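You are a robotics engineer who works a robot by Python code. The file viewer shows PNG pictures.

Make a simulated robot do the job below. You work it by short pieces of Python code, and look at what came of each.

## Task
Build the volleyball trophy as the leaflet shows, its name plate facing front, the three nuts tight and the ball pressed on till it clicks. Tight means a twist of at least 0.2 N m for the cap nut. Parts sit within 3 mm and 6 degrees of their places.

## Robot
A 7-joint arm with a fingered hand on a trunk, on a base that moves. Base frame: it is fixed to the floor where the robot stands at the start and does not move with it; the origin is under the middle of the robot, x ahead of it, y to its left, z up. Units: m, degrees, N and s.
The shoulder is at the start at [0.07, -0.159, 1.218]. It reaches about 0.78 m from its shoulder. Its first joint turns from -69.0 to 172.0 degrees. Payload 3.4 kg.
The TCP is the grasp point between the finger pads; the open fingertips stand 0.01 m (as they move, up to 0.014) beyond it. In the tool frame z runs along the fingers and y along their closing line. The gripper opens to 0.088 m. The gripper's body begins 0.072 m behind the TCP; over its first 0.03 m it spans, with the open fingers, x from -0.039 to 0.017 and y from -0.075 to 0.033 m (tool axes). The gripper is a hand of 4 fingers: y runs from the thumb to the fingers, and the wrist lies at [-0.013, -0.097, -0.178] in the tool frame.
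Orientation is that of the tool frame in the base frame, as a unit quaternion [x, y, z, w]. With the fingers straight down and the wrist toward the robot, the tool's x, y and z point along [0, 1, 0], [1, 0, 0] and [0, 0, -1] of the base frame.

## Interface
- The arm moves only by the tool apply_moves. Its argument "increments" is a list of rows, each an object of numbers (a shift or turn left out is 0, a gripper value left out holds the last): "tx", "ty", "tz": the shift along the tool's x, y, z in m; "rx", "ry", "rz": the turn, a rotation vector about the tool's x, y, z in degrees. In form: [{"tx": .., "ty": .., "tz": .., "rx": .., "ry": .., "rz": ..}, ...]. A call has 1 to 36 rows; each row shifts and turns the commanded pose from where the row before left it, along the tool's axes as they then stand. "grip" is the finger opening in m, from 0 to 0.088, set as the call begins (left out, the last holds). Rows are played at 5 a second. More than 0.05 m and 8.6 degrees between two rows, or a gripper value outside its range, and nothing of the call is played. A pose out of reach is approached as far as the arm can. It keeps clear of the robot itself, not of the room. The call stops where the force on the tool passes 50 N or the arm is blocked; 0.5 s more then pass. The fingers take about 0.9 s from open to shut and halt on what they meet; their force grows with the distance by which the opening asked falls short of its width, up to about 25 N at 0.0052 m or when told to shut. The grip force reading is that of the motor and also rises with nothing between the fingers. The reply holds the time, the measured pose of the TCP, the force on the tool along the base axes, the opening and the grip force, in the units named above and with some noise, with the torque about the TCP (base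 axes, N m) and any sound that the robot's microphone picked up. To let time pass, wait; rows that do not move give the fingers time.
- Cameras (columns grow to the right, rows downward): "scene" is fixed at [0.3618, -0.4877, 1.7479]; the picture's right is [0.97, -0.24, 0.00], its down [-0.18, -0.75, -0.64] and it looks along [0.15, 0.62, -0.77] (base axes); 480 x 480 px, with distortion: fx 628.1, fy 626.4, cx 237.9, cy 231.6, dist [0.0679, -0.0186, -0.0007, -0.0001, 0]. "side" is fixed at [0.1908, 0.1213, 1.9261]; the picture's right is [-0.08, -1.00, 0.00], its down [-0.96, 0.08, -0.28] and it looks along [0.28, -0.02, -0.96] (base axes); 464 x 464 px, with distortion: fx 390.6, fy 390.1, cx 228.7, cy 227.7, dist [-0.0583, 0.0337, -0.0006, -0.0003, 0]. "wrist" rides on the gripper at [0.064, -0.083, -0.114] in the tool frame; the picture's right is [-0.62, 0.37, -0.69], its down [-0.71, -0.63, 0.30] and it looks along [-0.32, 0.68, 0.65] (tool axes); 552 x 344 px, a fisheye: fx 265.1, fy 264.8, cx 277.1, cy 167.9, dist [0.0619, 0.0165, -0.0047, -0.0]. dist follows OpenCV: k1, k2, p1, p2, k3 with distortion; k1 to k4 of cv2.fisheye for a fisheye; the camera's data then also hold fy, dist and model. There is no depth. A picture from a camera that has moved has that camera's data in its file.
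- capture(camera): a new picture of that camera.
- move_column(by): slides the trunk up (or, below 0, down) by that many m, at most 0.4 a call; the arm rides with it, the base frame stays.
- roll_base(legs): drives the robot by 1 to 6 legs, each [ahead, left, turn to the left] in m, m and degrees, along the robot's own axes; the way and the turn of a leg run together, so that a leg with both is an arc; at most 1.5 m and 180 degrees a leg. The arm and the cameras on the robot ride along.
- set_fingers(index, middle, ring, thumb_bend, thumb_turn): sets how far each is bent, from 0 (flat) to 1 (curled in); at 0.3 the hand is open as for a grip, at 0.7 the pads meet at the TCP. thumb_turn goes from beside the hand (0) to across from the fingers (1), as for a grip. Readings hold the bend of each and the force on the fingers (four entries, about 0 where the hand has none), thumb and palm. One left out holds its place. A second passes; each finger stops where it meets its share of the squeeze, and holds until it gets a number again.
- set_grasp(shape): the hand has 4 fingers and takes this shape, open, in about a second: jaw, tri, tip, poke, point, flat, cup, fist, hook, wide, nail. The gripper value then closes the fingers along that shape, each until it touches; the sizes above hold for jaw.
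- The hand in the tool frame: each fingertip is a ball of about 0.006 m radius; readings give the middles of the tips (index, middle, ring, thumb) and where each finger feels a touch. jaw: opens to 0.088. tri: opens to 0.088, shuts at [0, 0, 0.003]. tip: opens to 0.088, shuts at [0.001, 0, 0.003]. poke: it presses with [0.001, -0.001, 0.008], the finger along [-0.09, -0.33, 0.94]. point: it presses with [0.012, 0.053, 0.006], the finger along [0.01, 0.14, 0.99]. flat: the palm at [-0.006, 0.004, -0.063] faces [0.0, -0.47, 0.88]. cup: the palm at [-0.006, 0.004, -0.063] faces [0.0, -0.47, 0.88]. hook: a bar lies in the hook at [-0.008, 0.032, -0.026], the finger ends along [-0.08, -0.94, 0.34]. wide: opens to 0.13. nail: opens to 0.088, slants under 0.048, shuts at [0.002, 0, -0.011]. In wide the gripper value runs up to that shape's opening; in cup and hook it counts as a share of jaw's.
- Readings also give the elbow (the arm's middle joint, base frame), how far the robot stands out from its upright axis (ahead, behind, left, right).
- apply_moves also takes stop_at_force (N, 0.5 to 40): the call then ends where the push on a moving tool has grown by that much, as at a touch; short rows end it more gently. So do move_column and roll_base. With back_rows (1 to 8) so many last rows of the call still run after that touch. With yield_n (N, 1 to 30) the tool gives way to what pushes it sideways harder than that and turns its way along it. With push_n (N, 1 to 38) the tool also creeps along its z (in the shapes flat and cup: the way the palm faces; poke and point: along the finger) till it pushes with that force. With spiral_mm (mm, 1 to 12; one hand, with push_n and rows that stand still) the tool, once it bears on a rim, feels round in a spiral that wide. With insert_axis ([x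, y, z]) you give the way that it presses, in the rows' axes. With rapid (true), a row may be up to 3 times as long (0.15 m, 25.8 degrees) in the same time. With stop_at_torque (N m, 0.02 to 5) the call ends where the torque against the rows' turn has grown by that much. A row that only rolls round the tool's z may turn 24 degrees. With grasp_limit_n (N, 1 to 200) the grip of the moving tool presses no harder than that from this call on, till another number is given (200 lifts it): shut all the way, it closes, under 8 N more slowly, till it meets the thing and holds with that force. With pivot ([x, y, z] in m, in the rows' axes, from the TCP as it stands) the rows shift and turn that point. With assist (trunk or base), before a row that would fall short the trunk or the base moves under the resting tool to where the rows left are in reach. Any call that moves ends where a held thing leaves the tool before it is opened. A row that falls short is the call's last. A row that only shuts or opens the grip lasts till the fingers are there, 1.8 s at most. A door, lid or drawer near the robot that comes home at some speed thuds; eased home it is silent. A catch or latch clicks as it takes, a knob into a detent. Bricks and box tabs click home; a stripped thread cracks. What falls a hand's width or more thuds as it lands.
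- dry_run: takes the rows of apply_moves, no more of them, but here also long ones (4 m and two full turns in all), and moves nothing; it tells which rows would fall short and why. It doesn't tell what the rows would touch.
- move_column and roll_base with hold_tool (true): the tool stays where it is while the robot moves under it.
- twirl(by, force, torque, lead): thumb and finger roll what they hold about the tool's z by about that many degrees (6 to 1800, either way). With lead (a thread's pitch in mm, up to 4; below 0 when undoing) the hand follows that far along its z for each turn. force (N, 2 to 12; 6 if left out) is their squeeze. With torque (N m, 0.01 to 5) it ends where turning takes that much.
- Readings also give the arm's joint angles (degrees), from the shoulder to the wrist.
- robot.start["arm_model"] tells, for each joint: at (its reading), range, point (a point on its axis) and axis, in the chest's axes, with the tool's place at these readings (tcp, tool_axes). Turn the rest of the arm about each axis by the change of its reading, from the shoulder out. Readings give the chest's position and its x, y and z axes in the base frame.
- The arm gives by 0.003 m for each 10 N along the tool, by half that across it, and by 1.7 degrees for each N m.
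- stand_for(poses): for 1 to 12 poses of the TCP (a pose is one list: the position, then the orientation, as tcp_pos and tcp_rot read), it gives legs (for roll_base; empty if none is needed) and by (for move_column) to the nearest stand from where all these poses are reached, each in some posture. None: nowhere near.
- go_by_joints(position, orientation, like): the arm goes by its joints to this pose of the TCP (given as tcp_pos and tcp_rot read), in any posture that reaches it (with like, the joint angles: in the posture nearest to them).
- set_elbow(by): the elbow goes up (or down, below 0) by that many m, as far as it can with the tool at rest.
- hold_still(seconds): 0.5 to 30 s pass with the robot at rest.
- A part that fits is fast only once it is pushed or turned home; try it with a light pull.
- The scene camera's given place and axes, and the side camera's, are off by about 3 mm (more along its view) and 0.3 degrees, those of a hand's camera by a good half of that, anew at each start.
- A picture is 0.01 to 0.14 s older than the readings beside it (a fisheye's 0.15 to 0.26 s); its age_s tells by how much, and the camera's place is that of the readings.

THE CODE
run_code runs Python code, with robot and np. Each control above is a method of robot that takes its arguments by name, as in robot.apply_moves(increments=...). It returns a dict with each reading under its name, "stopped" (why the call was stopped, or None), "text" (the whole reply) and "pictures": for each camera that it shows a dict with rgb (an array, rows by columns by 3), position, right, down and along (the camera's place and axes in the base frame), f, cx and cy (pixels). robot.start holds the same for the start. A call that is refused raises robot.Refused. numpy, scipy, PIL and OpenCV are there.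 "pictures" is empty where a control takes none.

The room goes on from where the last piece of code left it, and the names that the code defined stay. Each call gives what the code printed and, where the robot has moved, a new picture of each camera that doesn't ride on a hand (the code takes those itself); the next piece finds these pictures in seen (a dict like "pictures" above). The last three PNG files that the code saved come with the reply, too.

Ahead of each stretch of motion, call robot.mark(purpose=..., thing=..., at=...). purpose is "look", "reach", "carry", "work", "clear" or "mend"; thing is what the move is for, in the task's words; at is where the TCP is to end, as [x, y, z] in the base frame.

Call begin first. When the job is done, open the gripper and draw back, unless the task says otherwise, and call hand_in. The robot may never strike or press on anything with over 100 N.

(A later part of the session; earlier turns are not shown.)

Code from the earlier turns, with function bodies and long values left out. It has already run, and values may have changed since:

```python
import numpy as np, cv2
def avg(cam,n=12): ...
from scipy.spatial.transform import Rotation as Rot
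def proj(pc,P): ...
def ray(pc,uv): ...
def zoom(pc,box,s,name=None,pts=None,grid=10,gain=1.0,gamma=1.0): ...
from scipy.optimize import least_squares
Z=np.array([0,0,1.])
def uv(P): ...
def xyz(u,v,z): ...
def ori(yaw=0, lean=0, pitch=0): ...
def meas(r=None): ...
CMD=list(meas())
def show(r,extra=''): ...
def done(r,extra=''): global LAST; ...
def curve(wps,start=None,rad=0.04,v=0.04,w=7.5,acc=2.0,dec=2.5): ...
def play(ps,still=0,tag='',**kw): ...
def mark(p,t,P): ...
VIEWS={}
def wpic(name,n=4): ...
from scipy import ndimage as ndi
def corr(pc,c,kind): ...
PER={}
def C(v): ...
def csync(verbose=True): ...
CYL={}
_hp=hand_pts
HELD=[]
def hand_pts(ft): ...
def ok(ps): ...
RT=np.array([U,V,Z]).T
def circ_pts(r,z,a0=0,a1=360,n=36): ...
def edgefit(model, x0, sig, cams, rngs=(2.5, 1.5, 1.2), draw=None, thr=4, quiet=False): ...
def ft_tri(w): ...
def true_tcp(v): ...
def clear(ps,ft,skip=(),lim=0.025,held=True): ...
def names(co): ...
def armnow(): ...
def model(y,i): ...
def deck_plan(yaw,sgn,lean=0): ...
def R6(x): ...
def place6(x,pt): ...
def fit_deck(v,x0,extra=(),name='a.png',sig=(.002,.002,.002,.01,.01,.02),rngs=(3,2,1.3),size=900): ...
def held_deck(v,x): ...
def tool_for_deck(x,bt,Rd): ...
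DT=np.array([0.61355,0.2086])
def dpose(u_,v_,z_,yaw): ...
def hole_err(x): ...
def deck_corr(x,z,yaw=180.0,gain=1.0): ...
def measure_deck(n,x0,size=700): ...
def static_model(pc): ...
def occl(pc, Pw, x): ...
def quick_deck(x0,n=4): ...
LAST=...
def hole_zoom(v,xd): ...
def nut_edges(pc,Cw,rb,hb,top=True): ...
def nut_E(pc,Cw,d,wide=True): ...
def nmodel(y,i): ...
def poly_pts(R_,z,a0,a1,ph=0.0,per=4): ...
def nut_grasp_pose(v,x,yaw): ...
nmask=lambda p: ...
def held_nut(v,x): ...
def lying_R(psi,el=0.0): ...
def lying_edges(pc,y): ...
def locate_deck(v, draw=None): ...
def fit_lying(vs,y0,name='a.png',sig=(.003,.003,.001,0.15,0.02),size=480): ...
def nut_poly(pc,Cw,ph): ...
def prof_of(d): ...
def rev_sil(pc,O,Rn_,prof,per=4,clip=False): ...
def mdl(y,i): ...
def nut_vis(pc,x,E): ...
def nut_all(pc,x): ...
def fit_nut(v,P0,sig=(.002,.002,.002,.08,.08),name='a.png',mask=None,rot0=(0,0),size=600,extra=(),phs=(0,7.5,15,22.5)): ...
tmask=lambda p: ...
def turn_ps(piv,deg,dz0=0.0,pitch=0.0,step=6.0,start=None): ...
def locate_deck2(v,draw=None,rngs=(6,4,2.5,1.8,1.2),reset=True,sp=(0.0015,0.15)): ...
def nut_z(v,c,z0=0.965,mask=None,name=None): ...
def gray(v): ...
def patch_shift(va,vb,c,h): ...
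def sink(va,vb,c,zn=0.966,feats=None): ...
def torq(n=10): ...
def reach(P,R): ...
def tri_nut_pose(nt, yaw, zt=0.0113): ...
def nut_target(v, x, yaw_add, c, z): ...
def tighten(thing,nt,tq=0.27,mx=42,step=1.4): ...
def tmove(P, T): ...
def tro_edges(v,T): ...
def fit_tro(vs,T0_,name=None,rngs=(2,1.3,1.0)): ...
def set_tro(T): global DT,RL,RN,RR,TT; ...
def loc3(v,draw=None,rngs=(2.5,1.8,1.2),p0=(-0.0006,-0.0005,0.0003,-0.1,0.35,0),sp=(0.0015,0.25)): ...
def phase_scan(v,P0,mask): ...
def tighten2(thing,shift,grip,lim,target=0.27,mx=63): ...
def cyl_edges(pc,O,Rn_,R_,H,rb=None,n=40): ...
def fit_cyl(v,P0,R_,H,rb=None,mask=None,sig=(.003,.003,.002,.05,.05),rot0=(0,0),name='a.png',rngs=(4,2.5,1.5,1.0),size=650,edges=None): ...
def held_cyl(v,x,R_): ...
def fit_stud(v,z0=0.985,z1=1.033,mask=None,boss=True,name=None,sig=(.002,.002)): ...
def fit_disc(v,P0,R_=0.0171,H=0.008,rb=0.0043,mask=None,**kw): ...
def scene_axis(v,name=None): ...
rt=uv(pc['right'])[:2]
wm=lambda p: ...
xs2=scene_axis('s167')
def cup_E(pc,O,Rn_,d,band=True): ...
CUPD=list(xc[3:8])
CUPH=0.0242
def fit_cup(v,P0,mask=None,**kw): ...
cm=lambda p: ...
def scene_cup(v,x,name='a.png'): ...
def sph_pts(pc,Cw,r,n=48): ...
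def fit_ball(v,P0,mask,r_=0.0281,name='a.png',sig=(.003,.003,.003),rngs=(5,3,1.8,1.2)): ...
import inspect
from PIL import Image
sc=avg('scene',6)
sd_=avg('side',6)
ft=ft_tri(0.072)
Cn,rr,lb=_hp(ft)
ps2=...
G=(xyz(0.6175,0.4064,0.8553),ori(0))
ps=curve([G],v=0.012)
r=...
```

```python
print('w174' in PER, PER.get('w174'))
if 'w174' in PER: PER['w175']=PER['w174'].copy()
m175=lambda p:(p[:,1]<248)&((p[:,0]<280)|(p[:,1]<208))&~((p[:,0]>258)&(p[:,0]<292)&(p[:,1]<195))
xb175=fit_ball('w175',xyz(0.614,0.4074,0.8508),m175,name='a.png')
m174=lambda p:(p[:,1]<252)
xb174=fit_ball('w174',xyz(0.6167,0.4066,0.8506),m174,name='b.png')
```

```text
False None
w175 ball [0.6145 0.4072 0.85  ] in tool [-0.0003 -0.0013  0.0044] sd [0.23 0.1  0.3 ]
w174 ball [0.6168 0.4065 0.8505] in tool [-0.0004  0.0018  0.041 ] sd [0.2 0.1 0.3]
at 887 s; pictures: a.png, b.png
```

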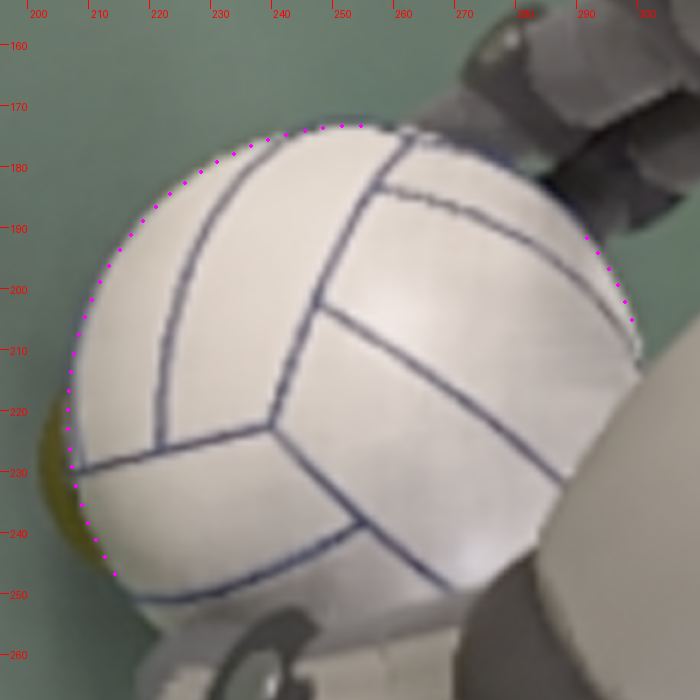

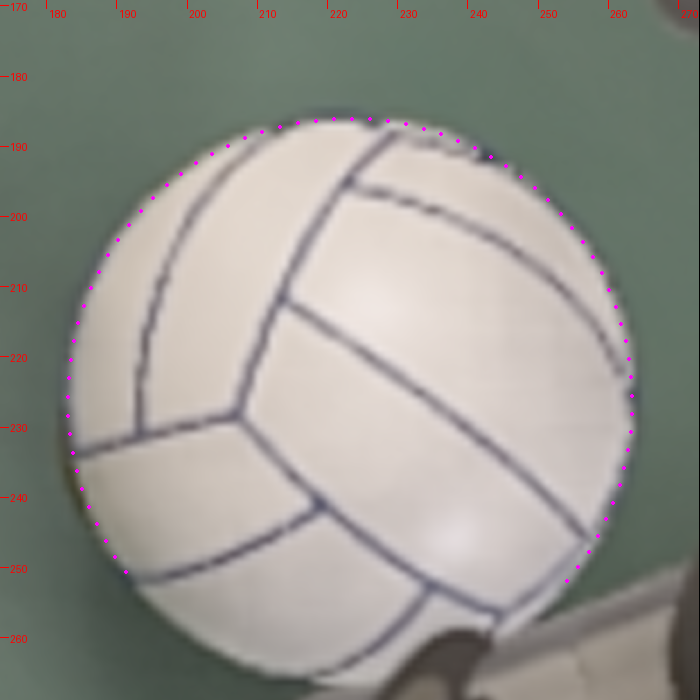

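```python
def seam_model(c=1/3,mode='gc',n=14):
    P_=[];T_=[];K_=[]
    ts=np.linspace(-0.85,0.85,n)
    for ax in range(3):
        for s1 in (1,-1):
            for s2 in (1,-1):
                for t in ts:
                    p=np.zeros(3); p[ax]=t; p[(ax+1)%3]=s1; p[(ax+2)%3]=s2; d=np.zeros(3); d[ax]=1
                    p_=p/np.linalg.norm(p); d=d-p_*(d@p_); P_.append(p_); T_.append(d/np.linalg.norm(d)); K_.append(0)
    return np.array(P_),np.array(T_),np.array(K_)
def ridge_search(pc,Pw,Tw,rng=3.0):
    p=proj(pc,Pw); d=proj(pc,Pw+Tw*1e-4)-p; d/=np.linalg.norm(d,axis=1)[:,None]; n=np.c_[-d[:,1],d[:,0]]
    s=np.arange(-rng-2,rng+2.01,0.1); g=pc['rgbf'][...,:2].mean(2).astype(float); acc=0
    for o in (-0.7,0,0.7):
        X=p[:,None,:]+n[:,None,:]*s[None,:,None]+d[:,None,:]*o
        acc=acc+ndi.map_coordinates(g,[X[...,1],X[...,0]],order=3,mode='nearest')/3
    resp=np.minimum(acc[:,:-40],acc[:,40:])*0+((acc[:,:-40]+acc[:,40:])/2-acc[:,20:-20]); both=np.minimum(acc[:,:-40],acc[:,40:])-acc[:,20:-20]
    ss=s[20:-20]; i=resp.argmax(1); ar=np.arange(len(i))
    return p+n*ss[i][:,None],n,(both[ar,i]>14)&(i>0)&(i<len(ss)-1)
def on_sphere(pc,px,Cw,r=0.0281):
    d=ray(pc,px); d=d/np.linalg.norm(d); o=pc['position']-Cw; b=d@o; t=-b-np.sqrt(b*b-(o@o-r*r)); return (o+t*d)/r
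for v,xb,pts in (('w174',xb174,[(207.3,228.3),(244.7,256.5),(213.4,211.4),(222.3,195),(193.2,231.2),(219,240.7),(234.6,252.6),(257,246),(229.5,188)]),('w175',xb175,[(240.2,222.8),(247.5,202.3),(256.8,183.2),(221.8,226.3),(255.3,238.2),(263,175.5)])):
    print(v)
    for p in pts:
        e=uv(on_sphere(C(v),p,xyz(*xb))); print(p,np.round(e,3),'az',round(np.degrees(np.arctan2(e[1],e[0])),1),'el',round(np.degrees(np.arcsin(e[2])),1))
```

```text
w174
(207.3, 228.3) [-0.627  0.522  0.578] az 140.2 el 35.3
(244.7, 256.5) [-0.533 -0.622  0.574] az -130.6 el 35.0
(213.4, 211.4) [-0.284  0.664  0.692] az 113.2 el 43.8
(222.3, 195) [0.191 0.709 0.679] az 75.0 el 42.7
(193.2, 231.2) [-0.743  0.632  0.22 ] az 139.6 el 12.7
(219, 240.7) [-0.71   0.182  0.681] az 165.6 el 42.9
(234.6, 252.6) [-0.676 -0.287  0.678] az -157.0 el 42.7
(257, 246) [-0.151 -0.734  0.662] az -101.6 el 41.5
(229.5, 188) [0.571 0.619 0.539] az 47.3 el 32.6
w175
(240.2, 222.8) [-0.633  0.525  0.569] az 140.3 el 34.7
(247.5, 202.3) [-0.293  0.665  0.687] az 113.8 el 43.4
(256.8, 183.2) [0.174 0.707 0.685] az 76.2 el 43.2
(221.8, 226.3) [-0.741  0.637  0.213] az 139.3 el 12.3
(255.3, 238.2) [-0.716  0.172  0.677] az 166.5 el 42.6
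(263, 175.5) [0.541 0.628 0.56 ] az 49.3 el 34.1
at 887 s; pictures: none, as the robot has not moved
```

```python
bt=np.array([-0.0003,-0.0015,0.0042])
HELD[:]=[(bt,0.0282)]+[(bt+np.array([0.0095*np.cos(t),0.0095*np.sin(t),0.038]),0.003) for t in np.linspace(0,6.28,12)]+[(bt+[0,0,0.038],0.003)]
ft=LAST['fingertips']
H=(xyz(0.6218,0.2064,1.0925),ori(0))
wps=[(xyz(0.6165,0.4060,0.95),ori(0)),(xyz(0.620,0.335,1.115),ori(0)),(xyz(0.6218,0.2064,1.118),ori(0)),H]
ps=curve(wps,rad=[0.05,0.06,0.02],v=0.034,acc=3,dec=4)
print(len(ps),ok(ps),clear(ps[2:],ft,skip=('ball',)))
for P,R in ps: print(np.round(uv(P),3),end=' ')
```

```text
16 (True, 'every row is in reach') {'cup2': (5.3, 'held'), 'stud': (7.8, 'held')}
[0.617 0.406 0.861] [0.617 0.406 0.877] [0.617 0.406 0.904] [0.617 0.403 0.937] [0.617 0.396 0.969] [0.618 0.385 0.999] [0.618 0.372 1.029] [0.619 0.359 1.059] [0.619 0.342 1.087] [0.62  0.316 1.107] [0.621 0.285 1.116] [0.621 0.252 1.117] [0.622 0.224 1.118] [0.622 0.207 1.109] [0.622 0.206 1.097] [0.622 0.206 1.092]
at 887 s; pictures: scene, side
```

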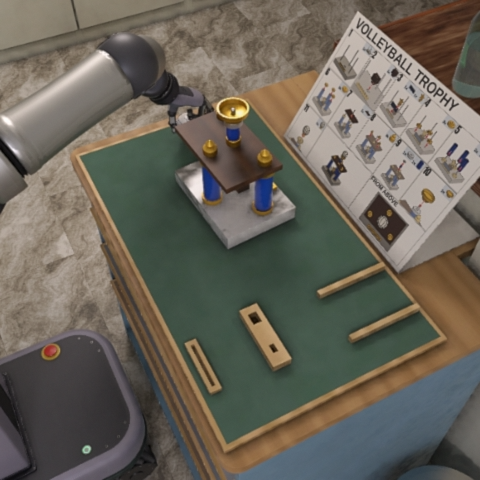

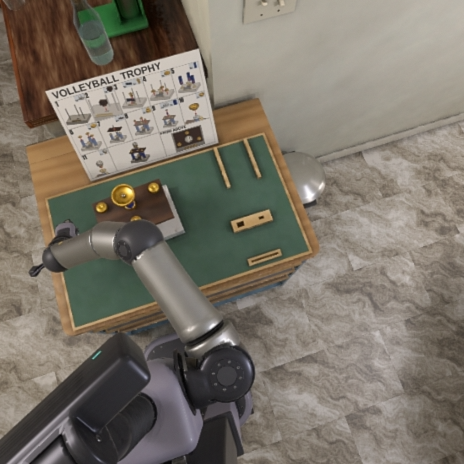

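```python
mark('carry','ball',xyz(0.6218,0.2064,1.072))
ps=curve(wps,rad=[0.05,0.06,0.02],v=0.03,acc=4,dec=5)
print(len(ps),ok(ps),clear(ps[2:],ft,skip=('ball',)))
r=play(ps,still=3,tag='carry')
print(r['fingertips'])
wpic('w176',6)
VIEWS['S176']=avg('scene',12); VIEWS['D176']=avg('side',8)
zoom(C('w176'),(100,100,380,344),3.6,'a.png',grid=20,gamma=0.8)
zoom(C('S176'),(195,50,270,150),10,'b.png',grid=10,gamma=0.8)
```

```text
19 (True, 'every row is in reach') {'cup2': (5.3, 'held'), 'stud': (7.8, 'held')}
carry t 891.0 uvz [0.6213 0.2076 1.092 ] err mm [-0.5  1.2 -0.5] deg [0.   0.   0.06] F [-0.6 -0.6 -0.9] T [-0.03, 0.01, 0.02] w 0.0484 ff 5.7 [2.4, 2.9, 0.0, 0.0, 5.1, 0.0] q [134.6, 33.3, 56.2, 108.2, -93.3, -60.0, 74.0] stop None ['mean force: [0.21, -0.23, -0.5]', 'touch: [[0.0056, 0.0248, 0.0027], [-0.005, 0.0255, 0.0041], -, [-0.0006, -0.0296, 0.0019]]', "joints allow a turn about the tool's z of: [130.0, -150.0]"]
[[0.0075, 0.0278, 0.003], [-0.0075, 0.0287, 0.0046], [-0.0207, -0.0027, -0.0553], [-0.0001, -0.0352, 0.0017]]
at 891 s; pictures: scene, side, a.png, b.png
```

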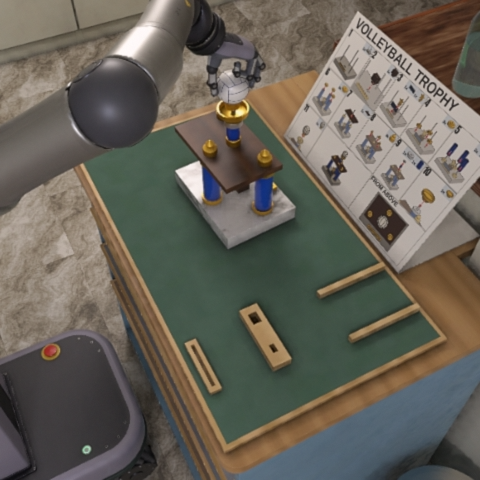

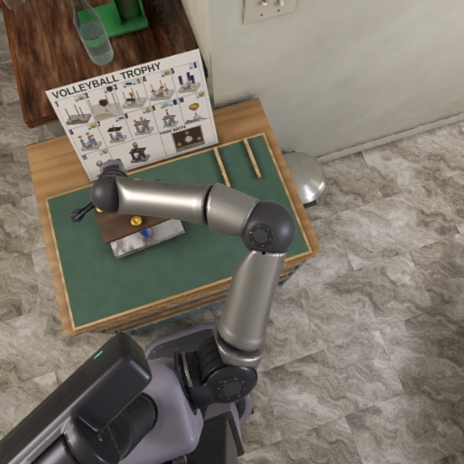

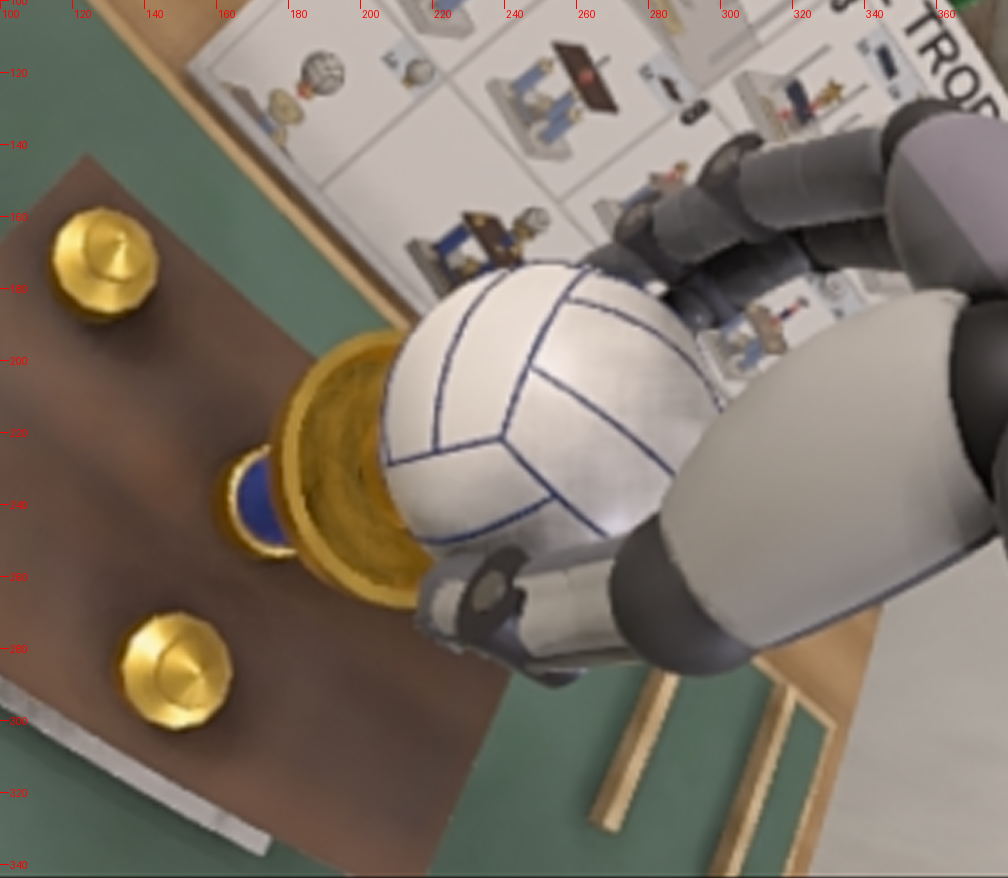

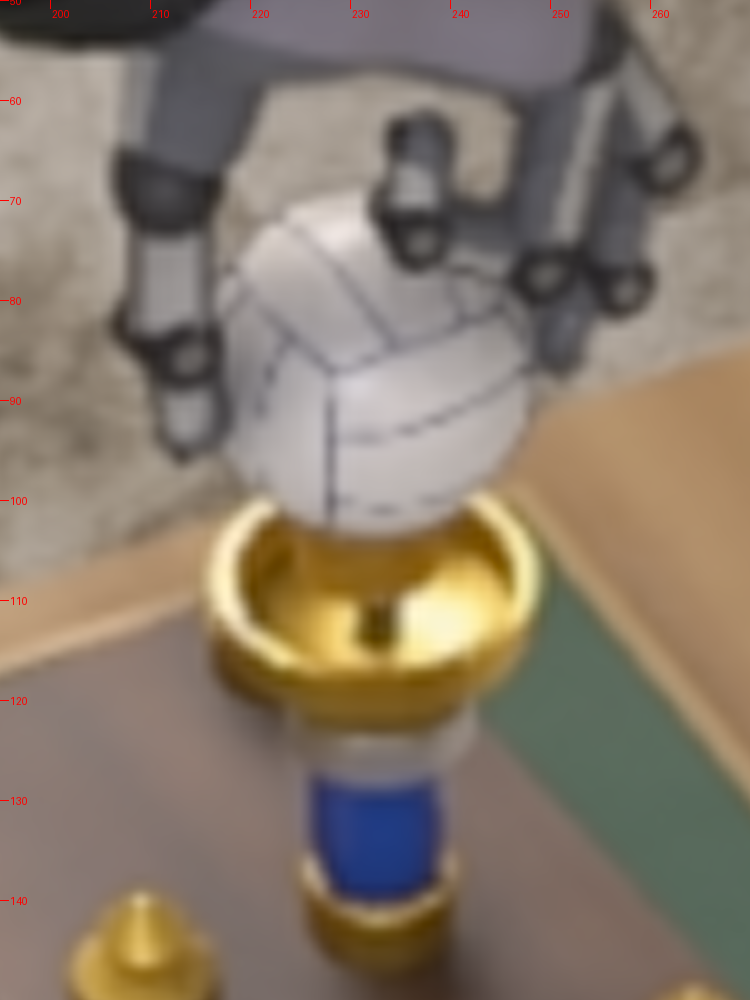

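```python
loc3('w176',draw='c.png',p0=np.r_[PER['w172'][:3],np.degrees(PER['w172'][3:])])
m176=lambda p:(p[:,1]<248)&((p[:,0]<280)|(p[:,1]<208))&~((p[:,0]>240)&(p[:,0]<296)&(p[:,1]<198))
Pt,Rt_=true_tcp('w176')
xb176=fit_ball('w176',Pt+Rt_@bt,m176,name='a.png')
for p in [(239.3,221.6),(247.5,201.8),(257.5,183.0),(221.2,225.2),(254.2,237.6)]:
    e=uv(on_sphere(C('w176'),p,xyz(*xb176))); print(p,np.round(e,3),'az',round(np.degrees(np.arctan2(e[1],e[0])),1),'el',round(np.degrees(np.arcsin(e[2])),1))
xs=scene_axis('S176'); print('scene axis',xs,xs2,rt)
pc=C('S176')
mS=lambda p:((p[:,1]>88)&(p[:,0]>240)&(p[:,1]<99))|((p[:,1]>94)&(p[:,0]<224)&(p[:,1]<100))|((p[:,1]>101))|((p[:,1]<78)&(p[:,0]<231))
P0=xyz(*xb176)+xyz(*(xs[:2]-DT),0)
kp=mS(proj(pc,sph_pts(pc,P0,0.0281,96)[0]))
xS,sd=edgefit(lambda x,i:tuple(a[kp] for a in sph_pts(pc,P0+pc['right']*x[0]+pc['down']*x[1],0.0281,96)),[0,0],(.003,.003),[pc],rngs=(2.5,1.5,1.2),draw=('b.png',800))
print('scene: ball minus wrist estimate (right,down) mm',xS*1000,'ball-stud along right',(P0+pc['right']*xS[0]-xyz(*xs[:2],1.088))@pc['right']*1000)
```

```text
loc3 w176 177 med 0.12 [ 1.3 -0.8  0.1] [-0.19 -0.21  0.11] tcp-cmd [ 0.7 -1.2 -0.2]
w176 ball [0.6196 0.2063 1.0907] in tool [ 0.0011 -0.003   0.0017] sd [0.28 0.12 0.39]
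(239.3, 221.6) [-0.619  0.544  0.566] az 138.7 el 34.5
(247.5, 201.8) [-0.291  0.663  0.69 ] az 113.7 el 43.6
(257.5, 183.0) [0.158 0.695 0.701] az 77.2 el 44.5
(221.2, 225.2) [-0.725  0.651  0.223] az 138.1 el 12.9
(254.2, 237.6) [-0.712  0.199  0.673] az 164.4 el 42.3
scene axis [0.6189945  0.20639136] [0.61910084 0.20658521] [ 0.8887654 -0.4583623]
edgefit n [46] med px 0.3 sd [0.29 0.2 ]
scene: ball minus wrist estimate (right,down) mm [0.60910586 2.14171171] ball-stud along right -0.16259601922209868
at 891 s; pictures: c.png, a.png, b.png
```

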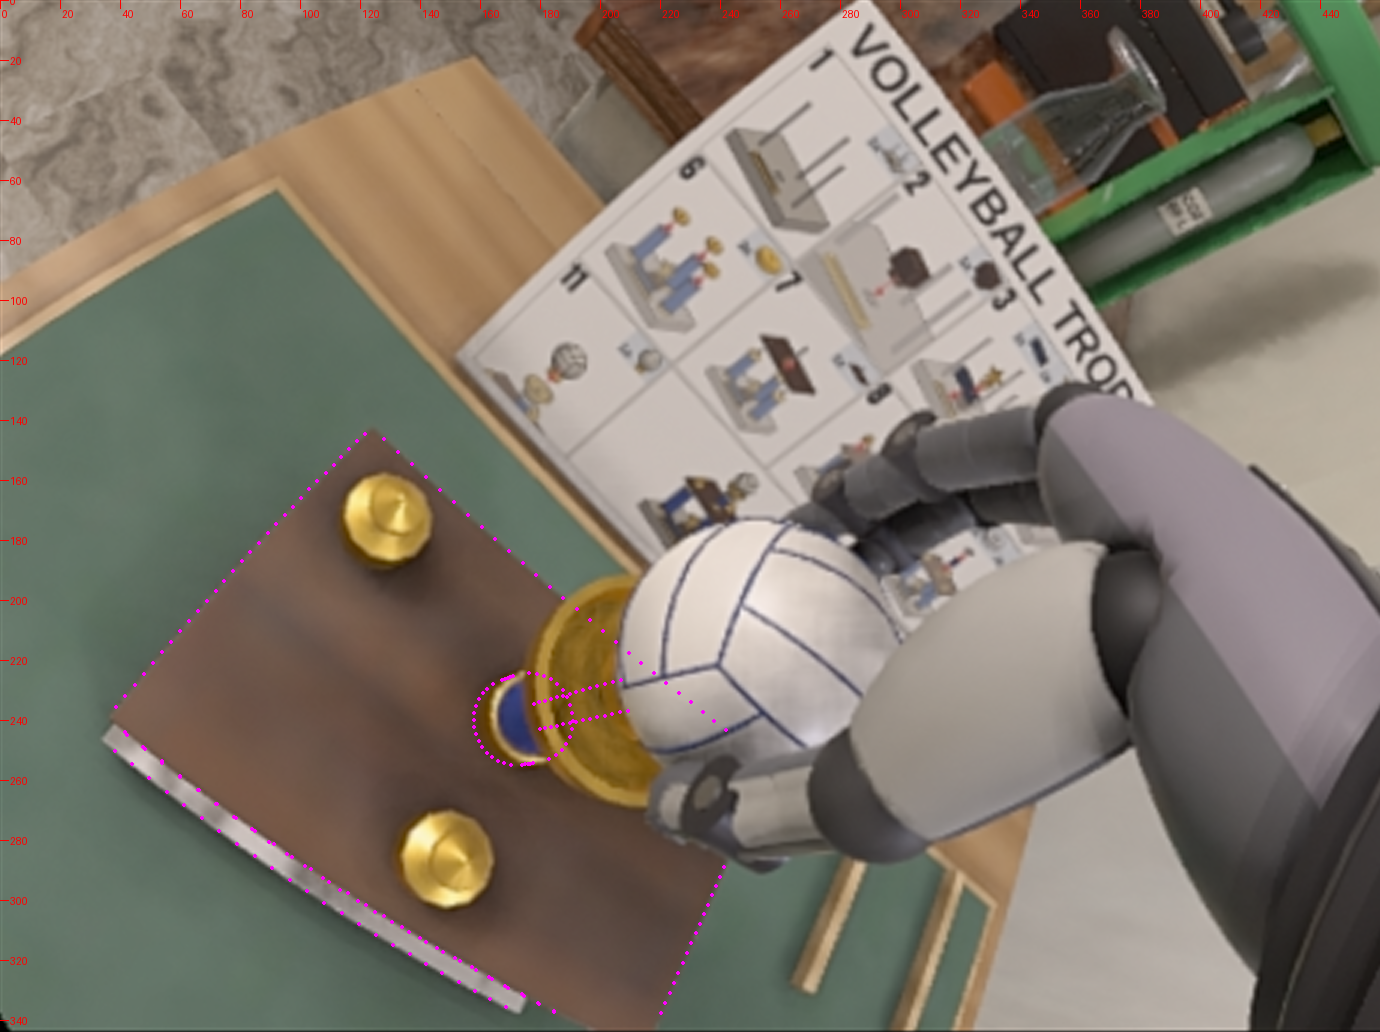

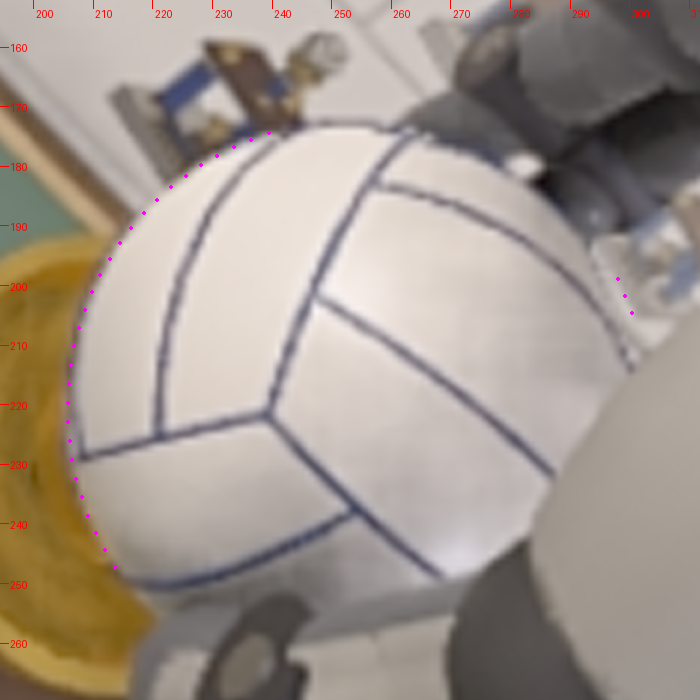

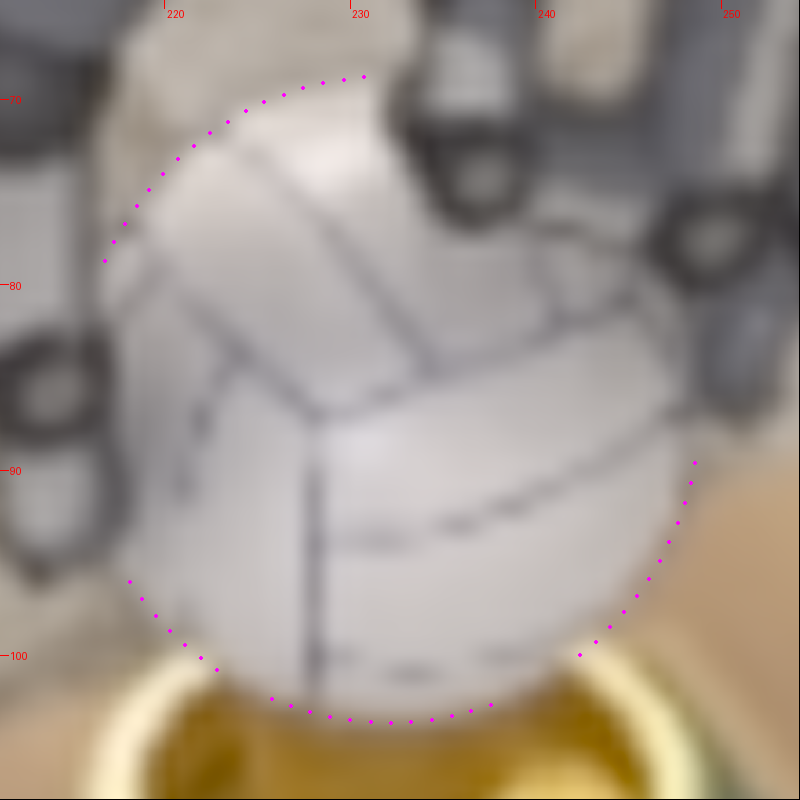

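```python
def ball_held(v,mask,bt0,name='a.png'):
    pc=C(v); Pt,Rt_=true_tcp(v); P0=Pt+Rt_@bt0; d=P0-pc['position']; d/=np.linalg.norm(d); e1=np.cross(d,Z); e1/=np.linalg.norm(e1); e2=np.cross(d,e1)
    kp=mask(proj(pc,sph_pts(pc,P0,0.0281,96)[0]))
    x,sd=edgefit(lambda x,i:tuple(a[kp] for a in sph_pts(pc,P0+e1*x[0]+e2*x[1]+d*x[2],0.0281,96)),[0,0,0],(.002,.002,.0002),[pc],rngs=(2.5,1.8,1.2),draw=(name,700) if name else None,quiet=True)
    P=P0+e1*x[0]+e2*x[1]+d*x[2]; print(v,'ball',np.round(uv(P),4),'in tool',np.round(Rt_.T@(P-Pt),4)); return uv(P)
mL=lambda p:(p[:,1]<248)&(p[:,0]<240)
ball_held('w175',mL,np.array([-0.0003,-0.0013,0.0044]),None)
xb176=ball_held('w176',mL,np.array([-0.0003,-0.0013,0.0044]))
for p in [(239.3,221.6),(247.5,201.8),(257.5,183.0),(221.2,225.2),(254.2,237.6)]:
    e=uv(on_sphere(C('w176'),p,xyz(*xb176))); print(p,np.round(e,3),'az',round(np.degrees(np.arctan2(e[1],e[0])),1),'el',round(np.degrees(np.arcsin(e[2])),1))
print(CUPH,CUPD)
pcw=C('w176')
pts=np.vstack([circ_pts(0.028,1.042,n=72)[0]@RT.T+xyz(*DT,0),circ_pts(0.0248,1.042,n=72)[0]@RT.T+xyz(*DT,0),circ_pts(0.0125,xb176[2]-0.0407,n=48)[0]@RT.T+xyz(*xb176[:2],0)])
zoom(pcw,(150,180,250,280),9,'b.png',pts=pts,gamma=0.7)
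P0=xyz(*xb176)+xyz(*(xs[:2]-DT),0)
pts=np.vstack([circ_pts(0.0125,xb176[2]-0.0407,n=32)[0]@RT.T+xyz(*uv(P0)[:2],0),sph_pts(pc,P0,0.0281,48)[0],circ_pts(0.004,1.0395,n=12)[0]@RT.T+xyz(*xs[:2],0)])
zoom(pc,(208,64,258,124),16,'c.png',pts=pts,gamma=0.9)
```

```text
w175 ball [0.6146 0.4072 0.8501] in tool [-0.0002 -0.0012  0.0043]
w176 ball [0.6212 0.2056 1.0876] in tool [ 0.0004 -0.0014  0.0047]
(239.3, 221.6) [-0.619  0.528  0.582] az 139.5 el 35.6
(247.5, 201.8) [-0.281  0.649  0.707] az 113.4 el 45.0
(257.5, 183.0) [0.187 0.678 0.71 ] az 74.6 el 45.3
(221.2, 225.2) [-0.731  0.64   0.237] az 138.8 el 13.7
(254.2, 237.6) [-0.71   0.17   0.684] az 166.6 el 43.1
0.0242 [np.float64(0.028042339791588346), np.float64(0.02479564893907198), np.float64(0.007469371230756996), np.float64(0.01400533617399796), np.float64(0.004233530847619529)]
at 891 s; pictures: a.png, b.png, c.png
```

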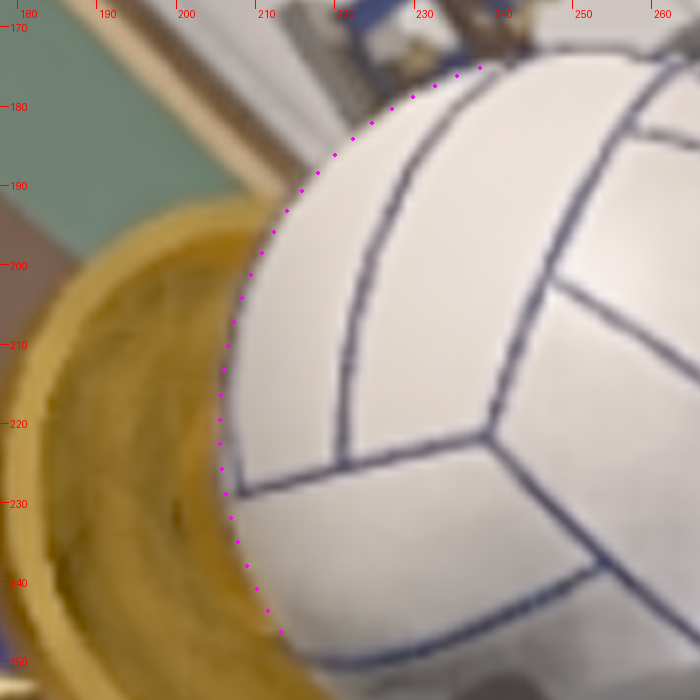

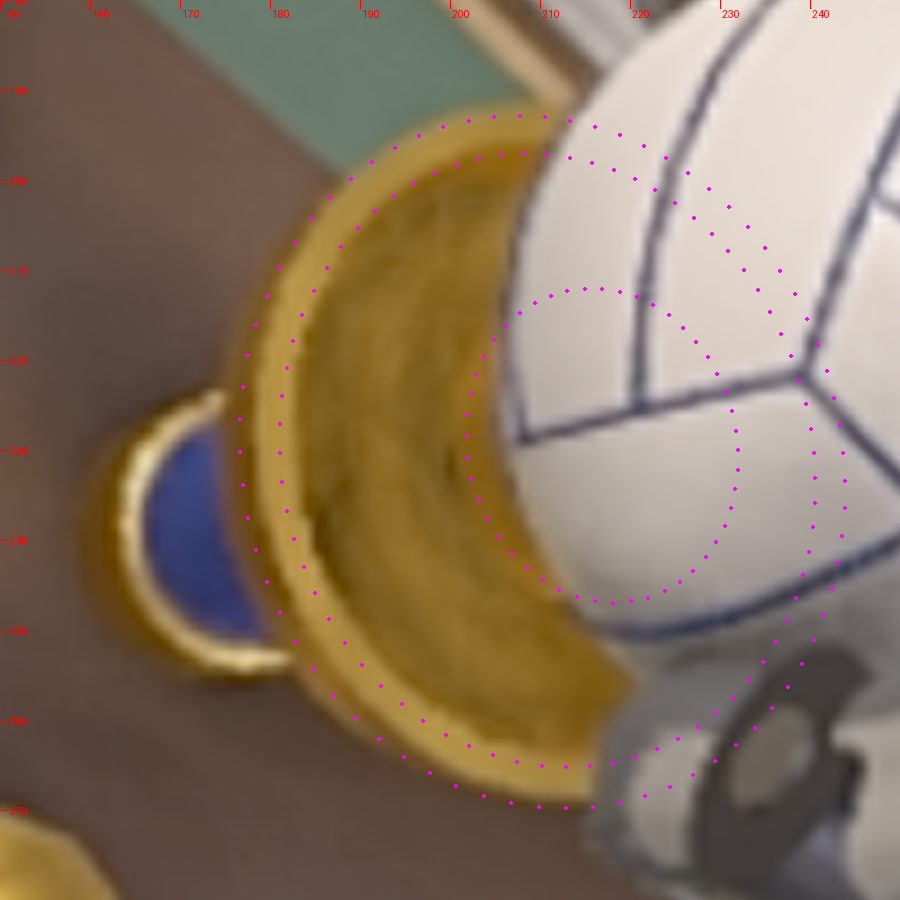

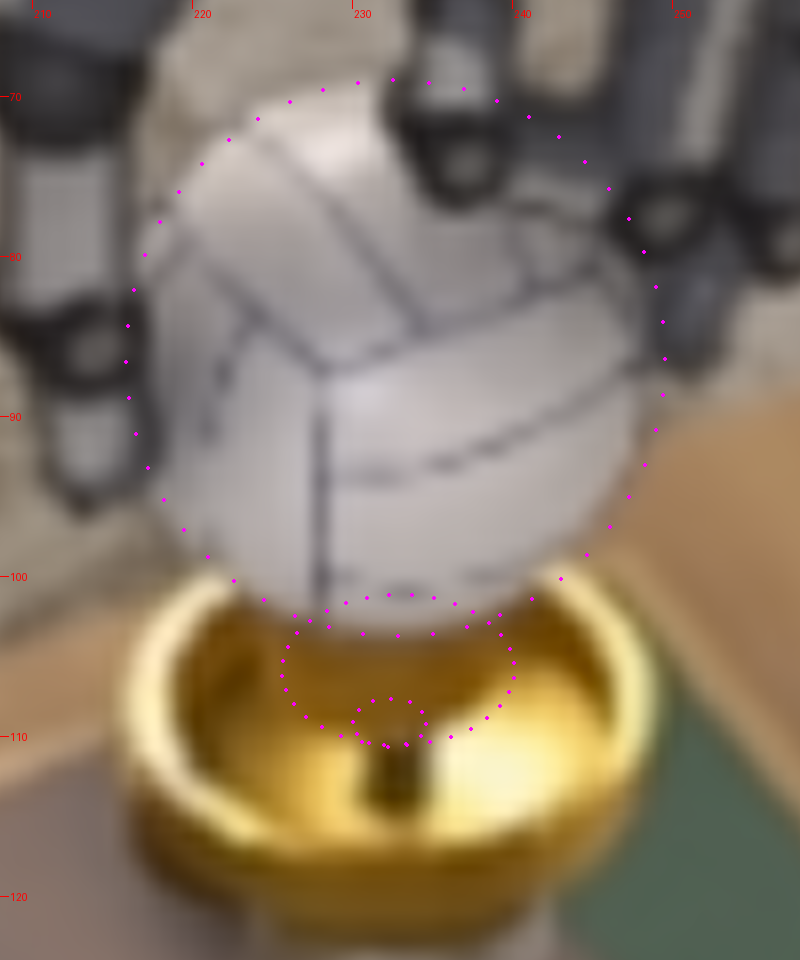

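```python
P=CMD[0].copy()
ps=[(P-Z*d,CMD[1]) for d in (0.003,0.006,0.0085,0.011,0.0135,0.016,0.018,0.020,0.022)]
print(ok(ps))
r=play(ps,still=2,tag='lower',stop_at_force=3)
print(r['text'].split('\n')[0:3], r['fingertips'])
if r['stopped']: csync()
VIEWS['S177']=avg('scene',10); wpic('w177',6)
zoom(C('w177'),(130,130,330,320),4.5,'a.png',grid=20,gamma=0.8)
zoom(C('S177'),(200,60,265,140),12,'b.png',grid=10,gamma=0.9)
```

```text
(True, 'every row is in reach')
lower t 892.5 uvz [0.6226 0.2079 1.0853] err mm [ 0.8  1.5 14.8] deg [0.   0.   0.06] F [-0.4 -0.5  0. ] T [0.0, -0.04, 0.0] w 0.0468 ff 6.3 [2.5, 3.4, 0.0, 0.1, 6.1, 0.1] q [133.2, 33.4, 56.6, 108.5, -94.8, -60.0, 74.8] stop stopped in row 5: the force on the tool changed by as much as was asked; the commanded pose now lies on the row's line, as far along as the tool got ['touch: [[0.0076, 0.0254, 0.0031], [-0.0056, 0.025, 0.0026], -, [0.0001, -0.0299, 0.0028]]', "joints allow a turn about the tool's z of: [130.0, -150.0]", "stopped in row 5: the force on the tool changed by as much as was asked; the commanded pose now lies on the row's line, as far along as the tool got"]
['time: 892.5', 'tcp_pos: [0.5569, 0.3475, 1.0853]', 'tcp_rot: [0.619, 0.786, 0.0, 0.0]'] [[0.0073, 0.028, 0.0023], [-0.0066, 0.0264, 0.004], [-0.0207, -0.0027, -0.0553], [0.0001, -0.0332, 0.0014]]
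csync [-0.7 -1.8 -1. ] [-0.1   0.03  0.  ] 0.0007 20
at 893 s; pictures: scene, side, a.png, b.png
```

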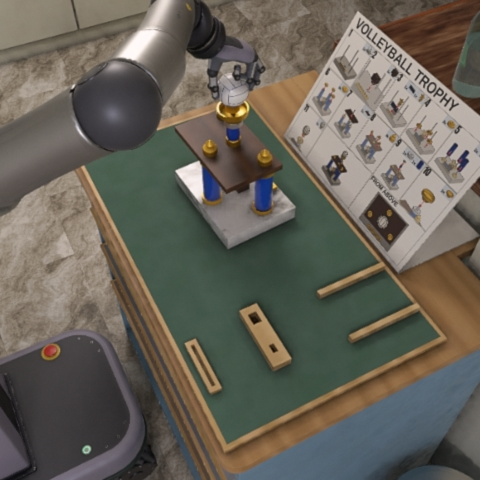

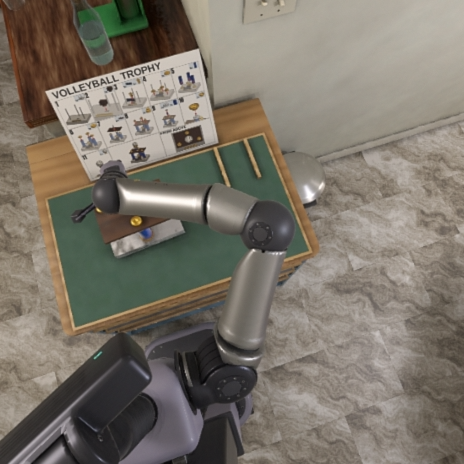

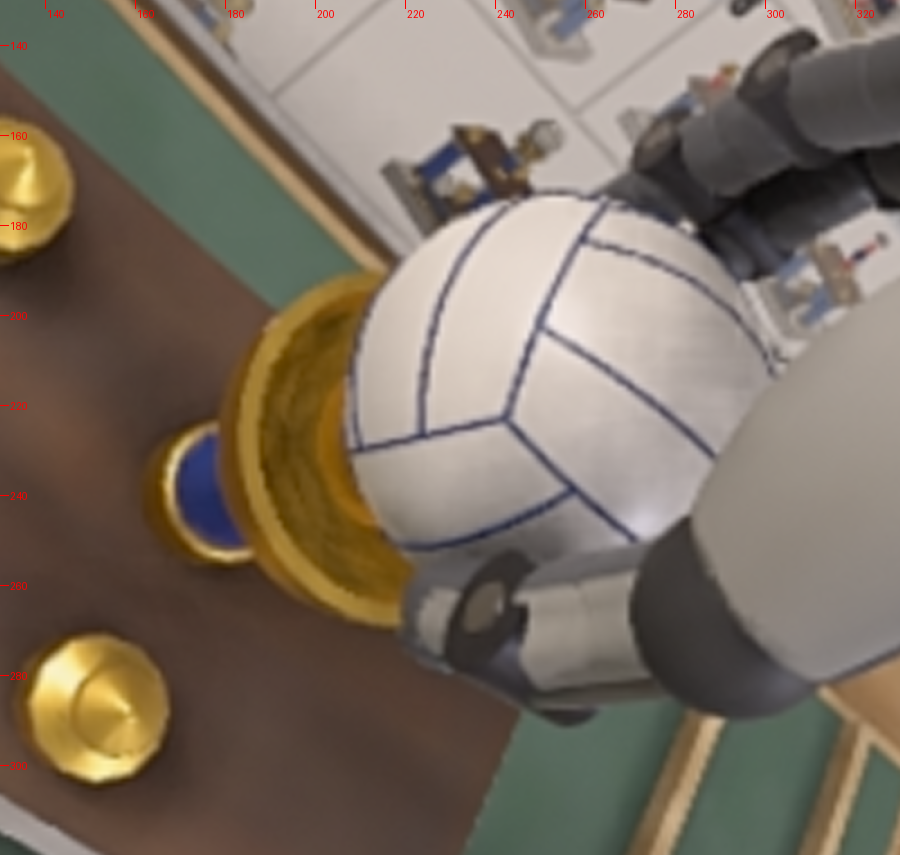

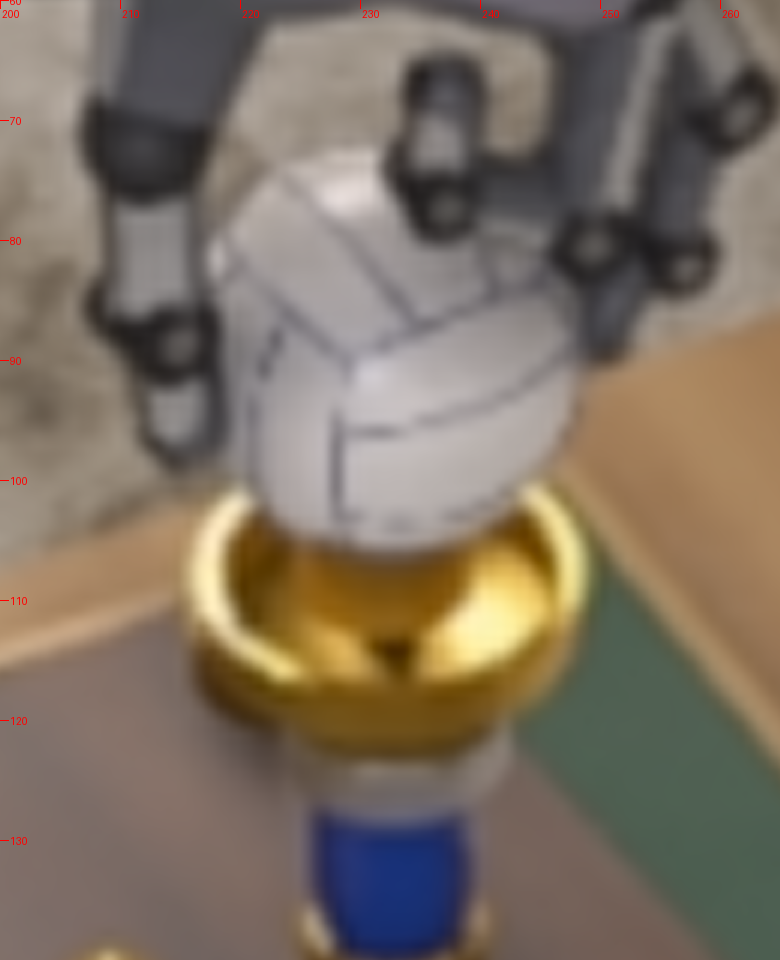

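```python
loc3('w177',p0=np.r_[PER['w176'][:3],np.degrees(PER['w176'][3:])])
xb177=ball_held('w177',mL,np.array([0.0004,-0.0014,0.0040]))
SM=seam_model(n=16)
def ball_rot(v,xb,R0,mask=None,rngs=(3,2,1.2),name=None,lim=0.35):
    pc=C(v); Cw=xyz(*xb); R=R0.copy()
    for rng in rngs:
        Pw=SM[0]@R.T; Tw=SM[1]@R.T; W_=Cw+Pw*0.0281; d=pc['position']-W_; d/=np.linalg.norm(d,axis=1)[:,None]
        kp=(d*Pw).sum(1)>lim
        if mask is not None: kp&=mask(proj(pc,W_))
        q,n,g=ridge_search(pc,W_[kp],Tw[kp],rng)
        f=lambda y:(((proj(pc,Cw+Pw[kp]@Rot.from_rotvec(y).as_matrix().T*0.0281)-q)*n).sum(1)[g])/0.3
        o=least_squares(f,np.zeros(3),x_scale=0.01,loss='cauchy'); R=Rot.from_rotvec(o.x).as_matrix()@R
    up=uv(R[:,2]); print(v,'n',g.sum(),'med',np.round(np.median(np.abs(o.fun))*0.3,2),'up axis lean (u,v) deg',np.round(np.degrees(up[:2]),2),'socket base at',np.round(xb-up*0.0407,4))
    if name:
        p=proj(pc,Cw)[0]; h=abs(proj(pc,Cw+pc['right']*0.04)[0][0]-p[0]); zoom(pc,(p[0]-h,p[1]-h,p[0]+h,p[1]+h),400/h,name,pts=(Cw+SM[0]@R.T*0.0281)[kp][g],gamma=0.9)
    return R
RB0=RT@Rot.from_rotvec([0,0,np.radians(4.8)]).as_matrix()
mw=lambda p:(p[:,1]<246)&(p[:,0]<278)
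R174=ball_rot('w174',xb174,RB0,lambda p:(p[:,1]<255))
R175=ball_rot('w175',np.array([0.6146,0.4072,0.8501]),RB0,mw)
R176=ball_rot('w176',xb176,RB0,mw)
R177=ball_rot('w177',xb177,RB0,mw,name='b.png',rngs=(4,2.5,1.2))
print(uv(CMD[0]))
```

```text
loc3 w177 174 med 0.13 [ 1.7 -0.8  0.2] [-0.26 -0.02  0.04] tcp-cmd [0.7 0.1 1.5]
w177 ball [0.621  0.2061 1.082 ] in tool [-0.0001 -0.0015  0.0038]
w174 n 41 med 0.0 up axis lean (u,v) deg [-0.29  0.05] socket base at [0.617  0.4065 0.8098]
w175 n 33 med 0.0 up axis lean (u,v) deg [-1.05  0.42] socket base at [0.6153 0.4069 0.8094]
w176 n 33 med 0.01 up axis lean (u,v) deg [-0.24 -0.48] socket base at [0.6213 0.2059 1.0469]
w177 n 34 med 0.01 up axis lean (u,v) deg [ 0.38 -1.73] socket base at [0.6208 0.2073 1.0413]
[0.62190648 0.20606187 1.08430331]
at 893 s; pictures: a.png, b.png
```

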